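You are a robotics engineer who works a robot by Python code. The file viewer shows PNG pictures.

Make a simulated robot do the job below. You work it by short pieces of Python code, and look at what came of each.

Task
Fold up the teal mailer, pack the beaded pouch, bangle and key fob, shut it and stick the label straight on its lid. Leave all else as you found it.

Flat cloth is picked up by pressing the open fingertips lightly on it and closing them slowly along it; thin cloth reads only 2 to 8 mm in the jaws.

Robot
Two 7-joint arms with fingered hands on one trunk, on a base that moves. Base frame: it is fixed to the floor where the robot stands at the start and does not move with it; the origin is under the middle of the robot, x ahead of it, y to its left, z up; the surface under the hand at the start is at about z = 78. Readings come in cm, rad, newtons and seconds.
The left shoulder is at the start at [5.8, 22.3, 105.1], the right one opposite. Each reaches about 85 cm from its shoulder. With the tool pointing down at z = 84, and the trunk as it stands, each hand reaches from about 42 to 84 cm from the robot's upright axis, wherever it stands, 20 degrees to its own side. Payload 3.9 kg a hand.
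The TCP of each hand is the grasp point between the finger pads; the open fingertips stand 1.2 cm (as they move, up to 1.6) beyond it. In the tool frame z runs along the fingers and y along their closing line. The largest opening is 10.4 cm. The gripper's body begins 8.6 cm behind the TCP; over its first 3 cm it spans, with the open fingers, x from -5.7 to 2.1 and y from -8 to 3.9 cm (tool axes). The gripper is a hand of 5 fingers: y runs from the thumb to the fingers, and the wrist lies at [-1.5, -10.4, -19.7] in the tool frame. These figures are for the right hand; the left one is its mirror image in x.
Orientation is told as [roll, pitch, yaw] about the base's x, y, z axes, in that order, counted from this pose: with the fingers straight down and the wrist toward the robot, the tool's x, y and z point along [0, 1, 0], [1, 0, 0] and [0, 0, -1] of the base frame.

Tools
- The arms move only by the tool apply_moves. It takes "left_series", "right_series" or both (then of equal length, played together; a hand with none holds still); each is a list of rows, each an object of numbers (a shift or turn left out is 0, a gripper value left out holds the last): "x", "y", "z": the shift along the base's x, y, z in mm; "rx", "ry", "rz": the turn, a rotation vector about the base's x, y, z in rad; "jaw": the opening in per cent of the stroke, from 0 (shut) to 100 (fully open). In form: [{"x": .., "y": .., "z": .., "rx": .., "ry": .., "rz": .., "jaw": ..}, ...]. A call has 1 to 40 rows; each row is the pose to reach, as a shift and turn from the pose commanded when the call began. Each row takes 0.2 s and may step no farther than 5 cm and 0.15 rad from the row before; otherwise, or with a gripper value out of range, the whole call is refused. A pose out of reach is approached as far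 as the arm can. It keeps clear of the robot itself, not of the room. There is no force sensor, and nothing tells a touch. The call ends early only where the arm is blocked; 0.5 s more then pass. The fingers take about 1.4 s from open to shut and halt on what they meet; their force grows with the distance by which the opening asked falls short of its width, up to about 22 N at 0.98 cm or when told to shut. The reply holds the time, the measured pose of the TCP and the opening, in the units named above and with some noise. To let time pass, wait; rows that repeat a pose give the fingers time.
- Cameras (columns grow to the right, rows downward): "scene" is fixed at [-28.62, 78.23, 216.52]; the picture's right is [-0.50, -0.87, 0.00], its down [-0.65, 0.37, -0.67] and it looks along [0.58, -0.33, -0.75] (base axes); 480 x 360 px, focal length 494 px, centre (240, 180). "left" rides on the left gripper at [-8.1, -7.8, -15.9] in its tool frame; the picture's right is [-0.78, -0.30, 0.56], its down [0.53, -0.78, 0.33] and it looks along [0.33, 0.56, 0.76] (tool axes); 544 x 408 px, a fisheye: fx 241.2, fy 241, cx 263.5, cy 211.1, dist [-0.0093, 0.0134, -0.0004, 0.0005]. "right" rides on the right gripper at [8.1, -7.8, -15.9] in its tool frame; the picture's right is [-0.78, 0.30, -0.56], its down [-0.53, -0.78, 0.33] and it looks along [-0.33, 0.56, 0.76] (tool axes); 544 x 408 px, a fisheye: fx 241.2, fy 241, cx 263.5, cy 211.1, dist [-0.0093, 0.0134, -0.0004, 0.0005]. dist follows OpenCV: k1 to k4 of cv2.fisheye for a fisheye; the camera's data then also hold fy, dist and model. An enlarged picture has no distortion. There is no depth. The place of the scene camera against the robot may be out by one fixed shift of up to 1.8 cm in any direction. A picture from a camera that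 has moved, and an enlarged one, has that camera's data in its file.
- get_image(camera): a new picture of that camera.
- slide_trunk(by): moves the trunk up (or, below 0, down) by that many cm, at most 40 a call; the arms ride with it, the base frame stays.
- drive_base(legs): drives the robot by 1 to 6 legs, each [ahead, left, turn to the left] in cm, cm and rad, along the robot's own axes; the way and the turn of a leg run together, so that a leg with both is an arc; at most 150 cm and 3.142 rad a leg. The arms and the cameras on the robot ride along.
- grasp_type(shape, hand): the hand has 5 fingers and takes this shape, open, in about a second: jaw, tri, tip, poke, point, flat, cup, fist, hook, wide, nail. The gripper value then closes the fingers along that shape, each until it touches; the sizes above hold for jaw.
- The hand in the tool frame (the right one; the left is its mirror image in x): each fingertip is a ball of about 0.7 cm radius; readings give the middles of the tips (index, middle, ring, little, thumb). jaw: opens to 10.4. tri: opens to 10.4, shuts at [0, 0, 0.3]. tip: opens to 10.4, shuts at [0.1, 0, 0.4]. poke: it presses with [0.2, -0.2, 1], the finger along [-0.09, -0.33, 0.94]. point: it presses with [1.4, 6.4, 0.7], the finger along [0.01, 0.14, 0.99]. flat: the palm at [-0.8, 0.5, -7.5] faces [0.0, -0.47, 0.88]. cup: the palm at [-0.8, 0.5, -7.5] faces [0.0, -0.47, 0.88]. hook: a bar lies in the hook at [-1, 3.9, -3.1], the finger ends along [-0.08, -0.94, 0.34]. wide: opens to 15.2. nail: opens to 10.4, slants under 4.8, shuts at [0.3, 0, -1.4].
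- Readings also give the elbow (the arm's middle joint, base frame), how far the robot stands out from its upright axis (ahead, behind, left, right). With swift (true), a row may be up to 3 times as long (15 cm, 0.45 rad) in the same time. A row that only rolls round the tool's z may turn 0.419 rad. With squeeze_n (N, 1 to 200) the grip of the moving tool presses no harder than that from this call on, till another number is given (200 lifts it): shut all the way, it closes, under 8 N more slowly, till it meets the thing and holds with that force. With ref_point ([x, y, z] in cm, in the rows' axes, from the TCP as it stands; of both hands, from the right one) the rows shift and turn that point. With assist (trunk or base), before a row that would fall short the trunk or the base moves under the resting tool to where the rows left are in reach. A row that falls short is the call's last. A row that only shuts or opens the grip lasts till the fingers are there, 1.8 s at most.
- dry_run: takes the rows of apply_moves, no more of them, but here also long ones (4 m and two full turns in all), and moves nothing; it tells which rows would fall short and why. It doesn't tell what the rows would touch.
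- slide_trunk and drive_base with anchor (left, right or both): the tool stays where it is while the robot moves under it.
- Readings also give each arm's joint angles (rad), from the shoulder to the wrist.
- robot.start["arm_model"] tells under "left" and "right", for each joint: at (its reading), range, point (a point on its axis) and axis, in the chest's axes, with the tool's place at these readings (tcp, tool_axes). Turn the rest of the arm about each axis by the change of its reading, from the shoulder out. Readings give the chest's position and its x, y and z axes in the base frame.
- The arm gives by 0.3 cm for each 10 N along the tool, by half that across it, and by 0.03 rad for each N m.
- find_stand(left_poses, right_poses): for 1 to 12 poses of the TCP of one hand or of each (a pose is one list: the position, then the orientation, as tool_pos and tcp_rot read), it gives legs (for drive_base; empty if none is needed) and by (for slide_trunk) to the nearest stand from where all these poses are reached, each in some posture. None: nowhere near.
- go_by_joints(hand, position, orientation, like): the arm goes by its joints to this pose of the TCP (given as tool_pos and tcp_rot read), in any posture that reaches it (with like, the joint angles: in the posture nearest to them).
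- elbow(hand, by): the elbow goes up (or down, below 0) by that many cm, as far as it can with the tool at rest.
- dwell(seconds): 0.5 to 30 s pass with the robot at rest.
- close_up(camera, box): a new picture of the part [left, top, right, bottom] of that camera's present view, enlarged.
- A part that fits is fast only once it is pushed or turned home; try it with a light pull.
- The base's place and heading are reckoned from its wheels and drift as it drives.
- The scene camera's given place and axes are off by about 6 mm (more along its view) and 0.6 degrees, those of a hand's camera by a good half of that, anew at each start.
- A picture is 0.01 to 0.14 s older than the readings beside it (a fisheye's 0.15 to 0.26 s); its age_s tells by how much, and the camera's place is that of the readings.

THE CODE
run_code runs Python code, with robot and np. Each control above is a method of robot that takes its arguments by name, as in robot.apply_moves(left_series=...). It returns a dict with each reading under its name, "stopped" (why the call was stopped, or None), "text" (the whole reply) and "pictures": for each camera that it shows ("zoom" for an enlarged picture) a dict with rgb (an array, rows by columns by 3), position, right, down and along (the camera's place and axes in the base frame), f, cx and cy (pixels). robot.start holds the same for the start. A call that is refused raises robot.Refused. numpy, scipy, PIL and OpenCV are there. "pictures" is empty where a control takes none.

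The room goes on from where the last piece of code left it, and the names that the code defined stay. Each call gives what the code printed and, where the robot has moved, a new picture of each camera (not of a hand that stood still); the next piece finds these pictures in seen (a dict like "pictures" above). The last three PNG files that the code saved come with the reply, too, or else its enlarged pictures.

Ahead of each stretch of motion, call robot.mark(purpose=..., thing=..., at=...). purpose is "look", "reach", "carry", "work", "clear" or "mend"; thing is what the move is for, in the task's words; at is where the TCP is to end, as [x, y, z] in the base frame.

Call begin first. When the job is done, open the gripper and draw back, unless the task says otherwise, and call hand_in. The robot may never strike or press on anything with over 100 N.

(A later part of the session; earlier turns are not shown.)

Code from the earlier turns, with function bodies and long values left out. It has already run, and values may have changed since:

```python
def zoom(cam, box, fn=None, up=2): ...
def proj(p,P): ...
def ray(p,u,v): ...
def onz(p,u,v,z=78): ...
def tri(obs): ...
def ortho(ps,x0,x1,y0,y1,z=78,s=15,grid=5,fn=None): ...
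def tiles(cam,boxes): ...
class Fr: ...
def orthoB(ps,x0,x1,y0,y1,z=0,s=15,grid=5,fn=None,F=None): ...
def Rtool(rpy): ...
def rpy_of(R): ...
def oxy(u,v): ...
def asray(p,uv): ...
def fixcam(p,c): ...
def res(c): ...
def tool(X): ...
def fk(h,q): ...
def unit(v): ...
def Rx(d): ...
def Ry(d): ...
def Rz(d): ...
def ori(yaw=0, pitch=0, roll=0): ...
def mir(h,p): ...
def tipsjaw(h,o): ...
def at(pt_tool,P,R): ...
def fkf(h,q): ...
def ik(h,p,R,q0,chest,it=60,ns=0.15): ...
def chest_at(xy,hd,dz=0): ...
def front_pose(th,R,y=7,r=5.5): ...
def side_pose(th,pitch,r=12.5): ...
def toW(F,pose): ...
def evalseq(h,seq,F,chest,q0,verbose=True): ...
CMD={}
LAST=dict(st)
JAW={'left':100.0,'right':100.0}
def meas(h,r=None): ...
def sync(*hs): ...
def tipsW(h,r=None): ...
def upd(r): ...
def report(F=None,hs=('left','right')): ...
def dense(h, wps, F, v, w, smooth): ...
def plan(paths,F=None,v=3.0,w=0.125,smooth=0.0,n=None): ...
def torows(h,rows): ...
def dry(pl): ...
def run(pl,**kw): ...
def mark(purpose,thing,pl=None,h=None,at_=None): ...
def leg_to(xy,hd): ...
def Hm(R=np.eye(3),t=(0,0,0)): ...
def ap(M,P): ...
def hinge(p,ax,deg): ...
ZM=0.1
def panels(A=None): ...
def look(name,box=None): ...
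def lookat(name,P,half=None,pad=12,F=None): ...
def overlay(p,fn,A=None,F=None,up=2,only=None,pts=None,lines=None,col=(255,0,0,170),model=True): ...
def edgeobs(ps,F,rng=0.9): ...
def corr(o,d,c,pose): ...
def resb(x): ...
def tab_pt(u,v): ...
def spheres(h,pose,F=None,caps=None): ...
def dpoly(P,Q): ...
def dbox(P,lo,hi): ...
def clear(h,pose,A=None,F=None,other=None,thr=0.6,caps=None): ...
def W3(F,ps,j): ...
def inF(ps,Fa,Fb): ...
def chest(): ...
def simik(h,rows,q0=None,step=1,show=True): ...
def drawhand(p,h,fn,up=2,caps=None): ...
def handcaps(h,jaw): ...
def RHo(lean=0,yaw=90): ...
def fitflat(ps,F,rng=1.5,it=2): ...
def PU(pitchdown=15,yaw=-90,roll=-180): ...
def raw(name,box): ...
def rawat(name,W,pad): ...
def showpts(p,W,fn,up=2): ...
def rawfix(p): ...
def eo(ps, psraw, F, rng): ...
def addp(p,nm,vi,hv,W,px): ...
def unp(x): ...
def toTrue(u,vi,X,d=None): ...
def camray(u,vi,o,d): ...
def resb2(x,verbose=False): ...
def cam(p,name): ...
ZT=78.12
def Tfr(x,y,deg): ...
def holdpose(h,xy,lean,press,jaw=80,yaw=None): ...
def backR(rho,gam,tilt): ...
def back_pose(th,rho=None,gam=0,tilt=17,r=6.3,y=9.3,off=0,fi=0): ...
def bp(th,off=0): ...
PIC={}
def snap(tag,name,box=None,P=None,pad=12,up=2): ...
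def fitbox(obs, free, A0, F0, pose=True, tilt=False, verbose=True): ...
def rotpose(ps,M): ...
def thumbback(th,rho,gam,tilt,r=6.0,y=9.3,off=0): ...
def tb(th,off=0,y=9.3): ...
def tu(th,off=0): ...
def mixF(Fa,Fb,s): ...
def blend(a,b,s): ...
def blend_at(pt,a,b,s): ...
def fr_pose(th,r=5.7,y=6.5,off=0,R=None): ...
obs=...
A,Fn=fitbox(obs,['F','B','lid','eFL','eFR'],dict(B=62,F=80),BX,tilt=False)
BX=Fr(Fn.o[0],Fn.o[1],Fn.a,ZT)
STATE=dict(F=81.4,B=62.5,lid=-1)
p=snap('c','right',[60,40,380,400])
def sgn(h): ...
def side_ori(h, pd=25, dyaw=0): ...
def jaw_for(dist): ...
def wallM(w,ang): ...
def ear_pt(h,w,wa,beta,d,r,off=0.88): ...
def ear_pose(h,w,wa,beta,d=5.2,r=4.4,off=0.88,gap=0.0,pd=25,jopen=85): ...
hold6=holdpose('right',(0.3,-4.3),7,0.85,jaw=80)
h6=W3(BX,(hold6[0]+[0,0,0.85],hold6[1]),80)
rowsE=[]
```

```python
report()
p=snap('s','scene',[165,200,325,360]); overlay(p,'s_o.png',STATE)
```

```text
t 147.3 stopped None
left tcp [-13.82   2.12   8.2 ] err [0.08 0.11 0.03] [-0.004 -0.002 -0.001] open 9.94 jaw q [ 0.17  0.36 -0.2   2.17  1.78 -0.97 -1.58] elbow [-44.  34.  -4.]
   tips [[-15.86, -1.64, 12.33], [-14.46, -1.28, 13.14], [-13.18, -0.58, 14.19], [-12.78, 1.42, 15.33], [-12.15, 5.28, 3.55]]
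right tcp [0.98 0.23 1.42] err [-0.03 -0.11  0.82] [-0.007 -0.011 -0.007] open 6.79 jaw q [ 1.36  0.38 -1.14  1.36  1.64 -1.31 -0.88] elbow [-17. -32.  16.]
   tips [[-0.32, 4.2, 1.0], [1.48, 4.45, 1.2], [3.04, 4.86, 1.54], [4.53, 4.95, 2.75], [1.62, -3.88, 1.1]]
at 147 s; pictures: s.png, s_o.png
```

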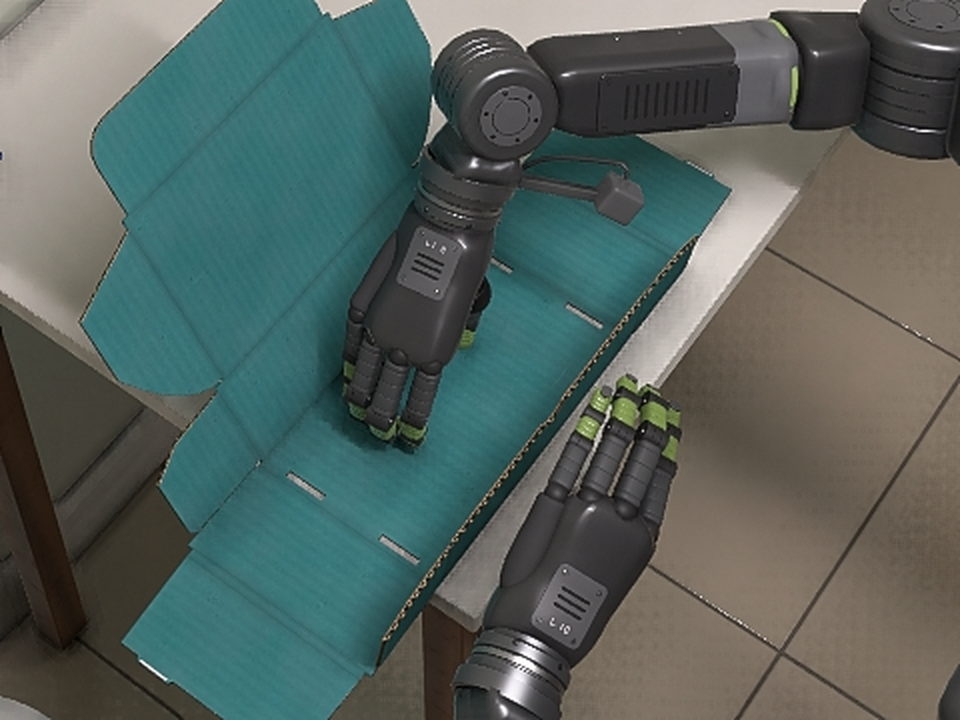

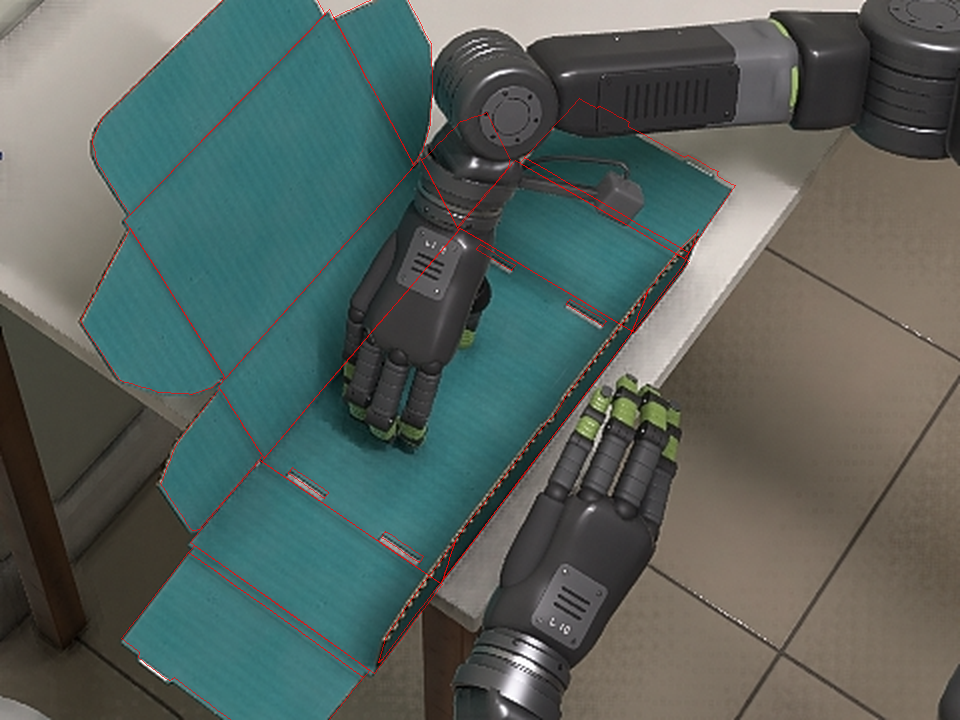

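```python
sync('left')
for b in (0,30,60,90,120,145):
    p,R,j=ear_pose('left','F',88,b)
    print(b,p.round(2),round(j,1),(tipsjaw('left',j*0.104)@R.T+p).round(1).tolist())
```

```text
0 [-13.65  16.78   4.69] 85 [[-8.5, 16.2, 5.1], [-8.5, 16.9, 3.5], [-8.4, 18.0, 2.2], [-8.7, 20.2, 1.6], [-18.8, 16.6, 4.6]]
30 [-10.94  16.53   4.78] 85 [[-5.8, 16.0, 5.2], [-5.8, 16.6, 3.6], [-5.7, 17.7, 2.3], [-5.9, 20.0, 1.7], [-16.1, 16.3, 4.7]]
60 [-8.52 14.95  4.86] 81.3 [[-3.6, 14.4, 5.3], [-3.6, 15.0, 3.7], [-3.5, 16.1, 2.3], [-3.7, 18.4, 1.7], [-13.5, 14.7, 4.8]]
90 [-6.03 12.48  4.91] 55.3 [[-2.5, 11.9, 5.3], [-2.5, 12.6, 3.7], [-2.4, 13.6, 2.4], [-2.4, 15.7, 1.7], [-9.7, 12.3, 4.8]]
120 [-5.57  9.77  4.9 ] 41.5 [[-2.7, 9.2, 5.3], [-2.7, 9.9, 3.7], [-2.6, 10.9, 2.4], [-2.6, 12.9, 1.7], [-8.5, 9.5, 4.8]]
145 [-6.19  7.86  4.86] 29.6 [[-4.0, 7.3, 5.2], [-4.0, 8.0, 3.7], [-3.9, 9.0, 2.4], [-3.8, 10.9, 1.6], [-8.5, 7.6, 4.7]]
at 147 s; pictures: none, as the robot has not moved
```

```python
def pad(*pls):
    out={}
    for p in pls: out.update(p)
    N=max(len(x) for x in out.values())
    return {h:list(x)+[x[-1]]*(N-len(x)) for h,x in out.items()}
def loc(h,F=None):
    F=F or BX; return (F.l(CMD[h][0]),F.R.T@CMD[h][1])
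def locm(h,F=None):
    F=F or BX; p,R=meas(h); return (F.l(p),F.R.T@R)
def chk(pl,A,thr=0.4,step=1,hs=None,F=None):
    N=len(next(iter(pl.values())))
    for i in range(0,N,step):
        for h in hs or pl:
            o='left' if h=='right' else 'right'
            oth=pl[o][i] if o in pl else (*meas(o),JAW[o])
            c=clear(h,pl[h][i],A(i) if callable(A) else A,F,other=oth,thr=thr)
            if c: print(i,h,c)
hold6=holdpose('right',(0.3,-4.3),7,0.85,jaw=80)
r0=locm('right')
up=np.array([0,0,1.0])
plR=plan({'right':[(r0[0]+up*0.9,r0[1],65,1.6),(hold6[0]+up*1.7,hold6[1],80,2.5),(hold6[0]+up*0.8,hold6[1],80,0.9),(hold6[0],hold6[1],80,0.5)]},smooth=0.3)
l0=loc('left'); e0=ear_pose('left','F',84,0,off=1.9)
m1=(np.array([-17.0,8.0,8.2]),blend(l0,e0,0.35)[1],95)
m2=(np.array([-17.0,14.5,6.5]),blend(l0,e0,0.8)[1],88)
plL=plan({'left':[m1,m2,e0]},smooth=1.5,w=0.135)
pl=pad(plL,plR); print(len(plL['left']),len(plR['right']))
chk(pl,STATE,thr=1.0,hs=['left'])
print(clear('right',W3(BX,hold6,80),STATE))
simik('left',pl['left']); simik('right',pl['right']); dry(pl)
print(hold6[0],(tipsjaw('right',8.3)@hold6[1].T+hold6[0]).round(1))
```

```text
16 7
14 left ['eFL:f1m 0.9']
15 left ['eFL:f0m 0.7']
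['table:f0d -0.7', 'base:f0d -0.9']
simik left worst margin,row,joint,err (np.float64(0.11), 11, 4, np.float64(0.0)) end q [-0.2   0.72  0.18  2.33  1.44 -0.81  0.64]
simik right worst margin,row,joint,err (np.float64(0.7), 0, 6, np.float64(0.0)) end q [ 1.29  0.57 -1.14  1.61  1.53 -1.16 -0.73]
dry 16 every row is in reach
left fingertips at the last pose, as now bent (base frame): [[25.1, 51.9, 82.9], [24.8, 52.5, 81.3], [24.4, 53.5, 79.9], [23.1, 55.5, 79.5], [14.2, 47.3, 82.5]]
right fingertips at the last pose, as now bent (base frame): [[39.8, 40.7, 78.2], [41.4, 41.4, 78.5], [42.8, 42.1, 79.0], [44.0, 42.6, 80.4], [43.8, 33.4, 78.2]]
[ 0.3   -4.3    0.375] [[-0.3  0.6  0.1]
 [ 1.4  0.6  0.2]
 [ 3.1  0.6  0.8]
 [ 4.3  0.4  2.7]
 [ 0.3 -9.2  0.1]]
at 147 s; pictures: scene
```

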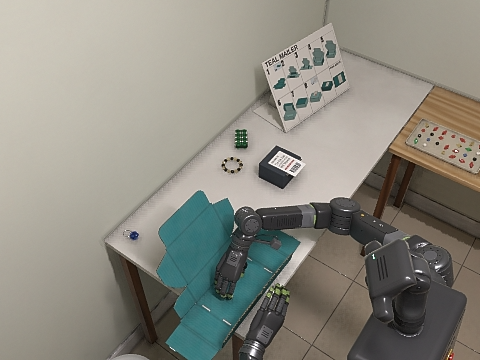

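```python
mark('reach','teal mailer: front left ear',pl,'left')
r=run(pl); report()
p=snap('s','scene',[165,200,325,360]); overlay(p,'s_o.png',STATE)
p=snap('l','left',[100,40,460,400]); overlay(p,'l_o.png',STATE)
```

```text
t 151.0 stopped None
left tcp [-14.94  16.53   4.45] err [ 0.03 -0.25 -0.05] [-0.003  0.003 -0.002] open 8.64 jaw q [-0.2   0.73  0.16  2.34  1.42 -0.8   0.65] elbow [-53.  46.   4.]
   tips [[-9.86, 15.93, 4.85], [-9.75, 16.6, 3.25], [-9.75, 17.64, 1.96], [-9.78, 19.9, 1.27], [-20.31, 16.24, 4.32]]
right tcp [ 0.15 -4.23  1.31] err [-0.15  0.07  0.94] [-0.003 -0.008 -0.005] open 8.1 jaw q [ 1.29  0.58 -1.11  1.63  1.51 -1.18 -0.72] elbow [-20. -37.  16.]
   tips [[-0.32, 0.7, 0.87], [1.28, 0.58, 1.12], [2.96, 0.61, 1.67], [4.32, 0.75, 3.26], [0.14, -9.19, 0.96]]
at 151 s; pictures: scene, right, left, s_o.png, l.png, l_o.png
```

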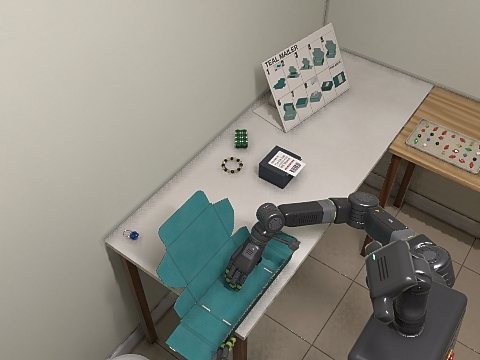

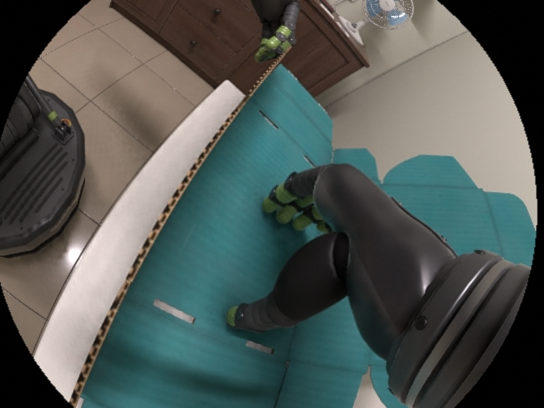

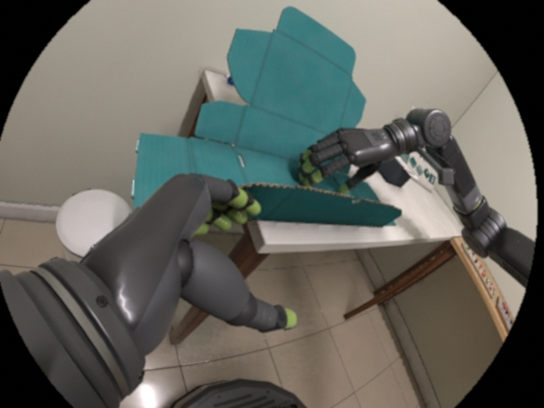

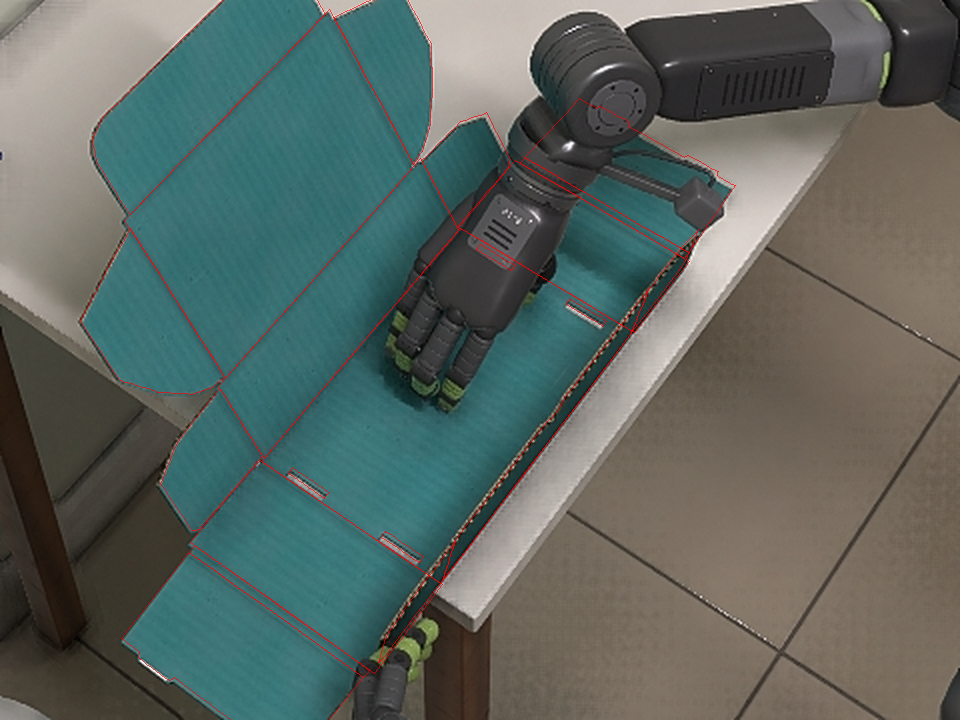

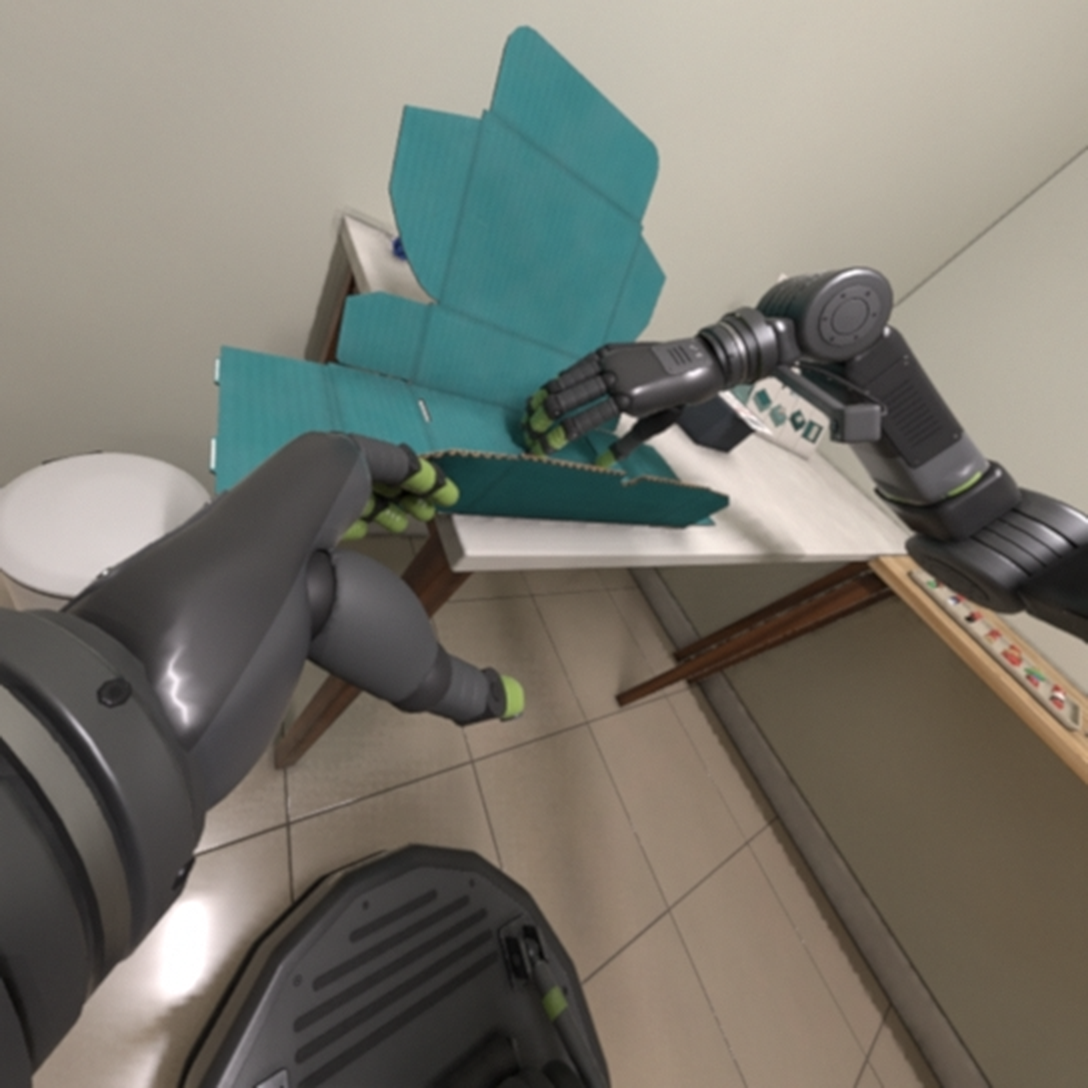

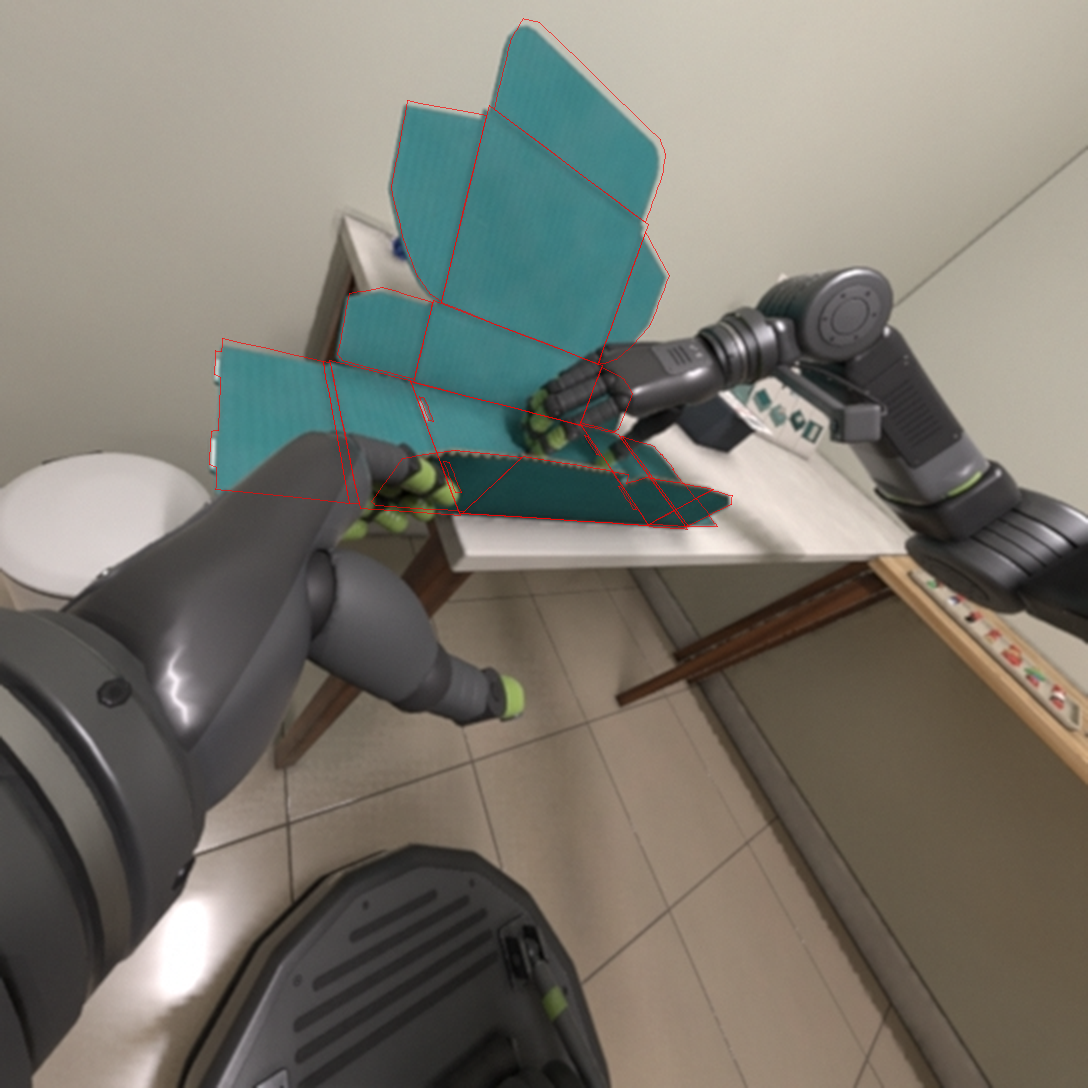

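```python
wps=[ear_pose('left','F',88,b)+(1.3,) for b in range(0,101,10)]
pl=plan({'left':wps},smooth=0.3); print(len(pl['left']))
mark('work','teal mailer: fold front left ear in',pl,'left')
r=run(pl); report()
A={**STATE,'F':88,'eFL':100}
p=snap('s','scene',[165,200,325,360]); overlay(p,'s_o.png',A)
p=snap('r','right',[120,0,400,280]); overlay(p,'r_o.png',A)
p=lookat('left',(-5,10,4),pad=10); PIC['l']=p; overlay(p,'l_o.png',A)
```

```text
11
t 154.5 stopped None
left tcp [-5.52 11.56  4.71] err [ 0.14 -0.01 -0.2 ] [-0.003  0.001 -0.002] open 5.12 jaw q [ 0.27  0.62 -0.18  2.12  1.19 -0.86  0.83] elbow [-41.  42.   0.]
   tips [[-2.28, 10.96, 5.13], [-2.26, 11.63, 3.53], [-2.22, 12.64, 2.29], [-2.09, 14.48, 1.37], [-8.82, 11.31, 4.56]]
right tcp [ 0.19 -4.26  1.34] err [-0.11  0.04  0.97] [-0.011 -0.01  -0.006] open 8.21 jaw q [ 1.29  0.58 -1.11  1.63  1.51 -1.18 -0.71] elbow [-20. -37.  16.]
   tips [[-0.22, 0.63, 0.9], [1.32, 0.55, 1.12], [3.01, 0.58, 1.67], [4.36, 0.73, 3.26], [0.18, -9.35, 0.98]]
at 155 s; pictures: scene, left, r.png, r_o.png, l_o.png
```

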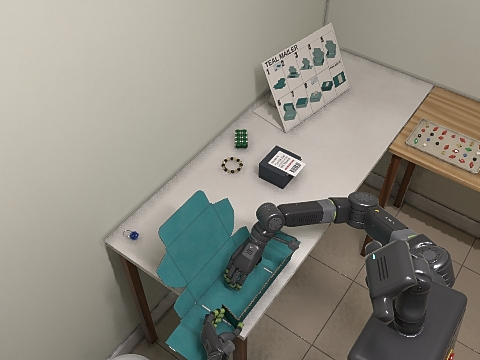

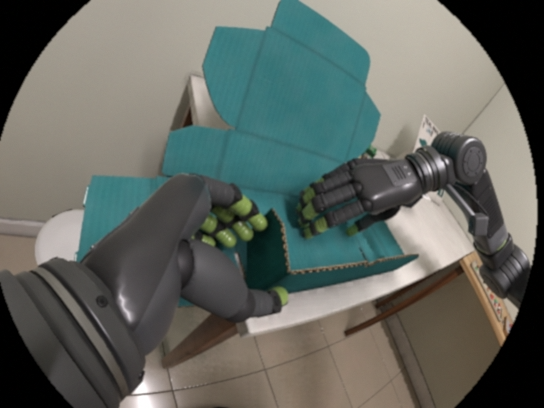

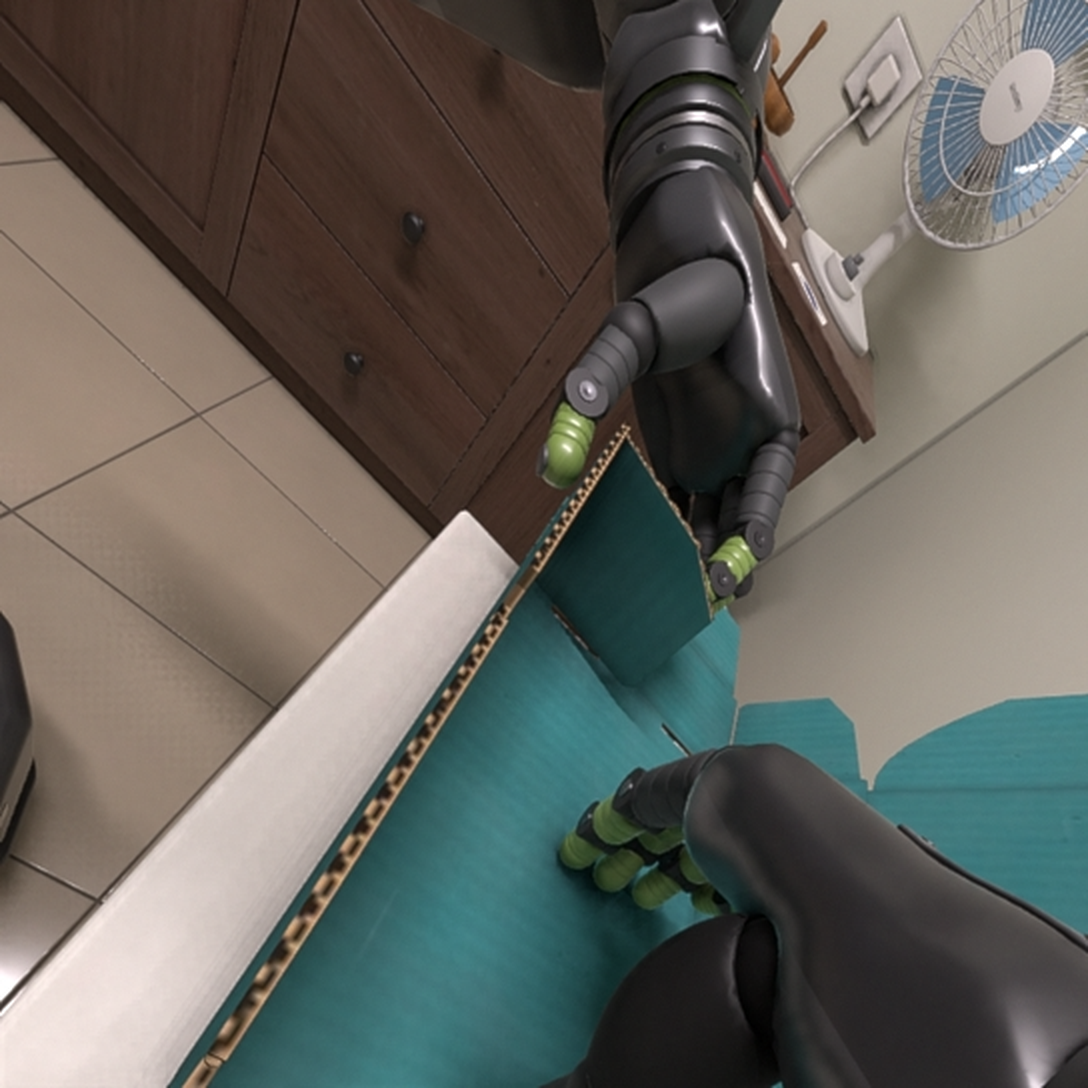

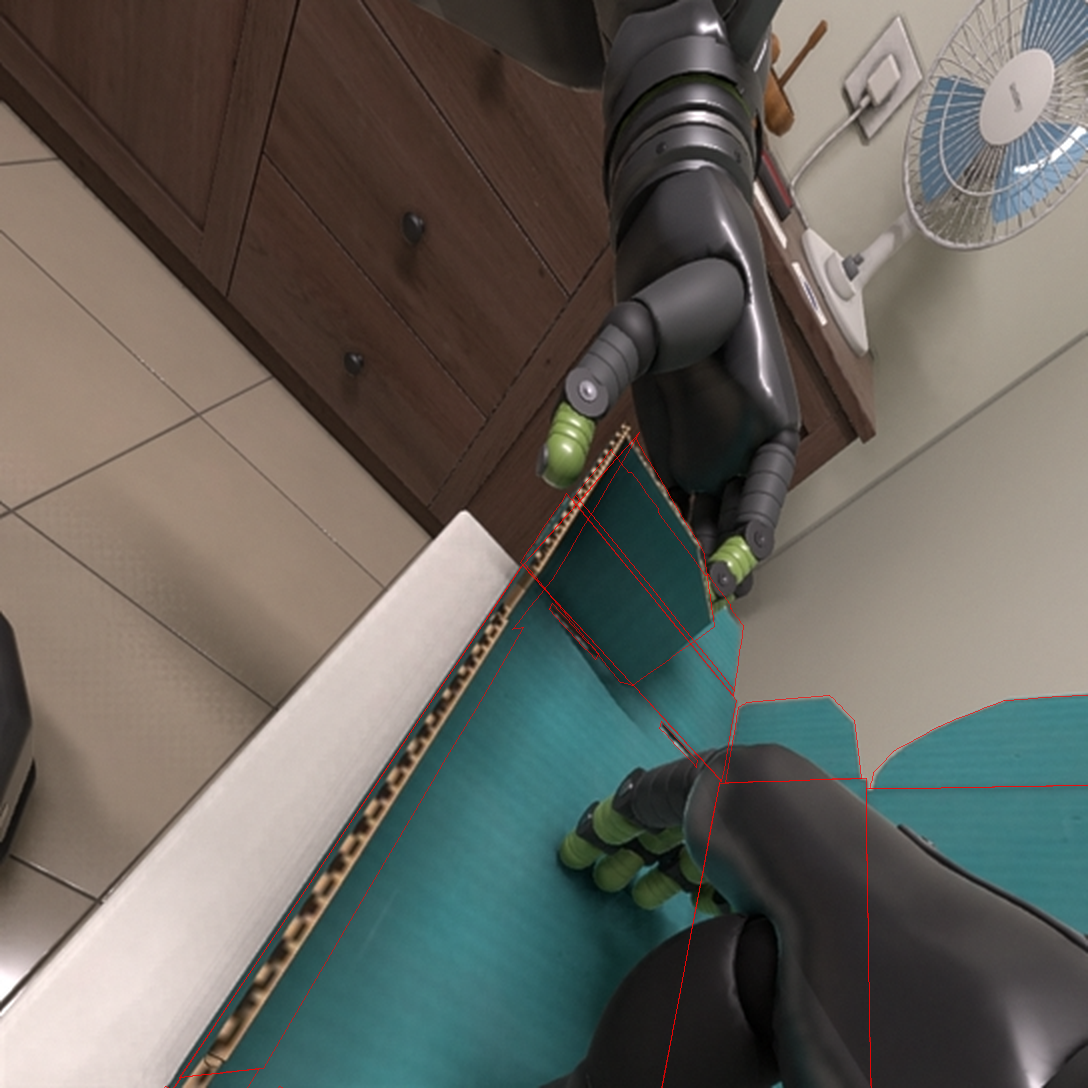

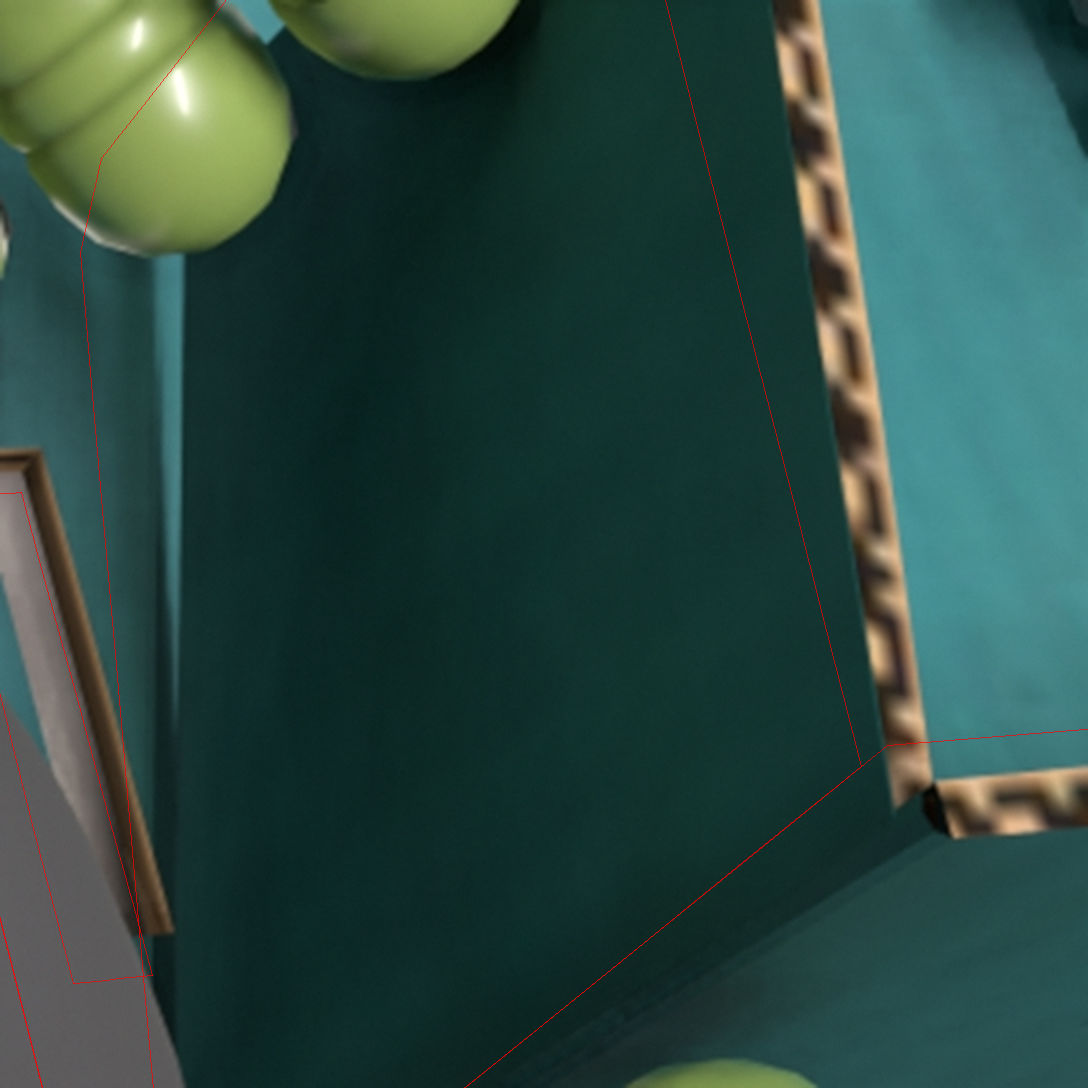

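```python
wps=[ear_pose('left','F',88,b)+(0.9,) for b in (110,120,130,137,143)]
pl=plan({'left':wps},smooth=0.3); print(len(pl['left']))
mark('work','teal mailer: fold front left ear in',pl,'left')
r=run(pl); report()
A={**STATE,'F':88,'eFL':143}
p=snap('r','right',[150,20,370,240]); overlay(p,'r_o.png',A)
p=snap('l','left',[170,120,390,340]); overlay(p,'l_o.png',A)
```

```text
6
t 156.3 stopped None
left tcp [-5.95  7.88  4.73] err [ 0.17 -0.11 -0.13] [-0.003  0.001 -0.003] open 2.75 jaw q [ 0.3   0.54 -0.25  2.15  1.04 -0.88  0.92] elbow [-40.  40.  -1.]
   tips [[-4.09, 7.32, 5.14], [-4.02, 8.0, 3.62], [-4.19, 9.02, 2.17], [-4.04, 10.74, 1.36], [-7.67, 7.68, 4.59]]
right tcp [ 0.21 -4.37  1.37] err [-0.09 -0.07  1.  ] [-0.007 -0.01  -0.007] open 8.48 jaw q [ 1.29  0.58 -1.11  1.63  1.51 -1.18 -0.71] elbow [-20. -38.  15.]
   tips [[-0.31, 0.43, 0.91], [1.38, 0.49, 1.14], [3.02, 0.46, 1.72], [4.38, 0.61, 3.31], [0.17, -9.27, 0.99]]
at 157 s; pictures: scene, left, r_o.png, l.png, l_o.png
```

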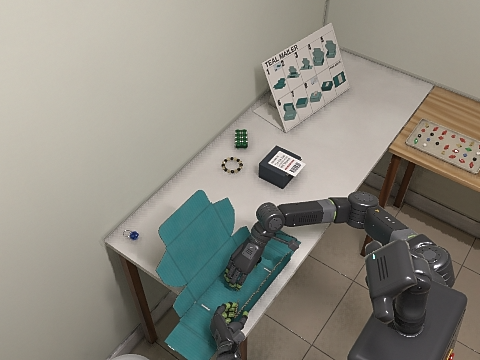

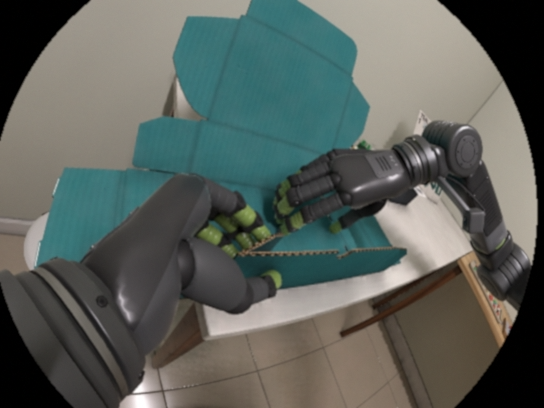

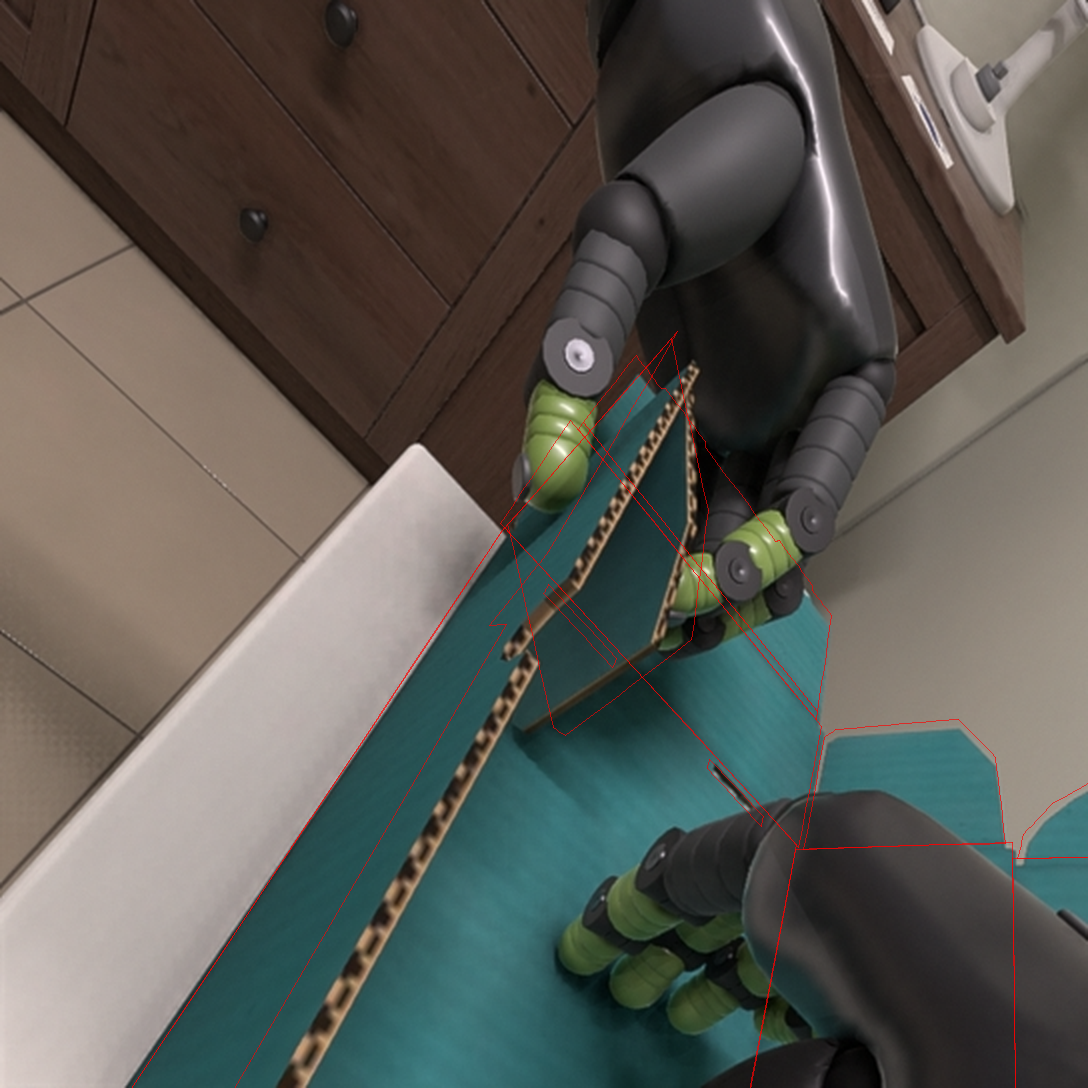

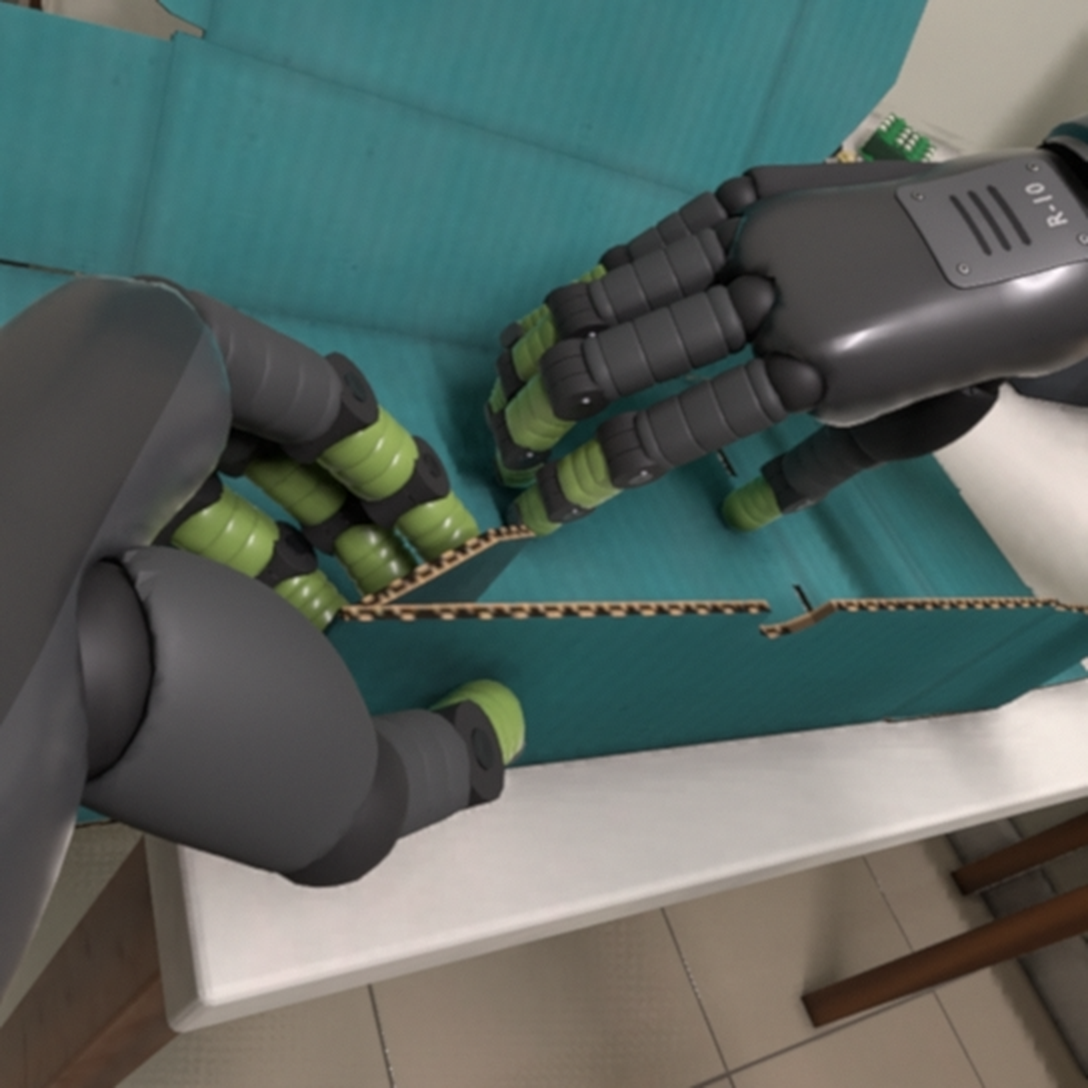

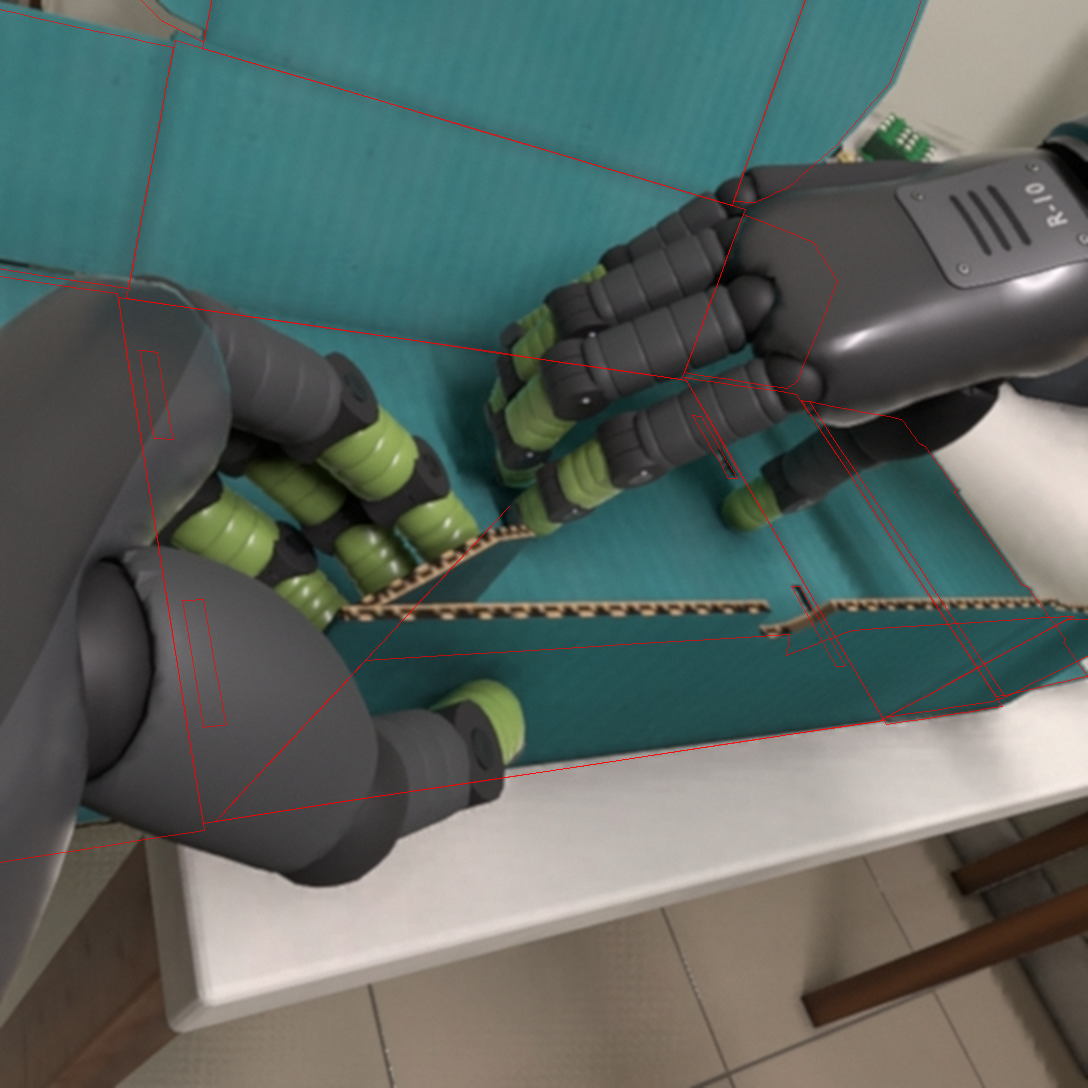

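```python
A,F=fitbox([('r','F',2,694,365),('r','eFL',2,522,735),('r','eFL',3,657,645),('r','eFL',4,692,525),('l','eFL',3,532,533),('l','F',2,340,614)],['F','eFL'],{**STATE,'F':92,'eFL':145},BX,pose=False)
wps=[ear_pose('left','F',85,b)+(1.5,) for b in (130,115,100,85,70,60)]
pl=plan({'left':wps},smooth=0.3); print(len(pl['left']))
mark('clear','teal mailer: front left ear',pl,'left')
r=run(pl); report()
A={**STATE,'F':82,'eFL':85}
p=snap('r','right',[150,20,370,240]); overlay(p,'r_o.png',A)
p=snap('l','left',[170,120,390,340]); overlay(p,'l_o.png',A)
```

```text
r F 2 0.12;  r eFL 2 0.09;  r eFL 3 0.08;  r eFL 4 0.11;  l eFL 3 0.09;  l F 2 0.2;
pose in T [ 10.82 -12.04  -0.  ] 0.2 tilt [-0. -0.] {'F': np.float64(94.2), 'eFL': np.float64(153.6)}
7
t 158.7 stopped None
left tcp [-8.7  14.84  4.99] err [ 0.07 -0.11 -0.07] [-0.003  0.001 -0.002] open 8.11 jaw q [ 0.11  0.71 -0.04  2.19  1.32 -0.84  0.76] elbow [-45.  45.   2.]
   tips [[-3.83, 14.21, 5.42], [-3.92, 14.93, 3.84], [-3.78, 15.99, 2.56], [-4.0, 17.81, 1.78], [-13.58, 14.56, 4.88]]
right tcp [ 0.17 -4.34  1.37] err [-0.13 -0.04  1.  ] [-0.007 -0.01  -0.005] open 8.56 jaw q [ 1.29  0.58 -1.11  1.63  1.51 -1.18 -0.71] elbow [-20. -38.  16.]
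   tips [[-0.36, 0.47, 0.91], [1.33, 0.53, 1.14], [2.98, 0.51, 1.72], [4.33, 0.65, 3.31], [0.15, -9.23, 0.91]]
at 159 s; pictures: scene, left, r_o.png, l.png, l_o.png
```

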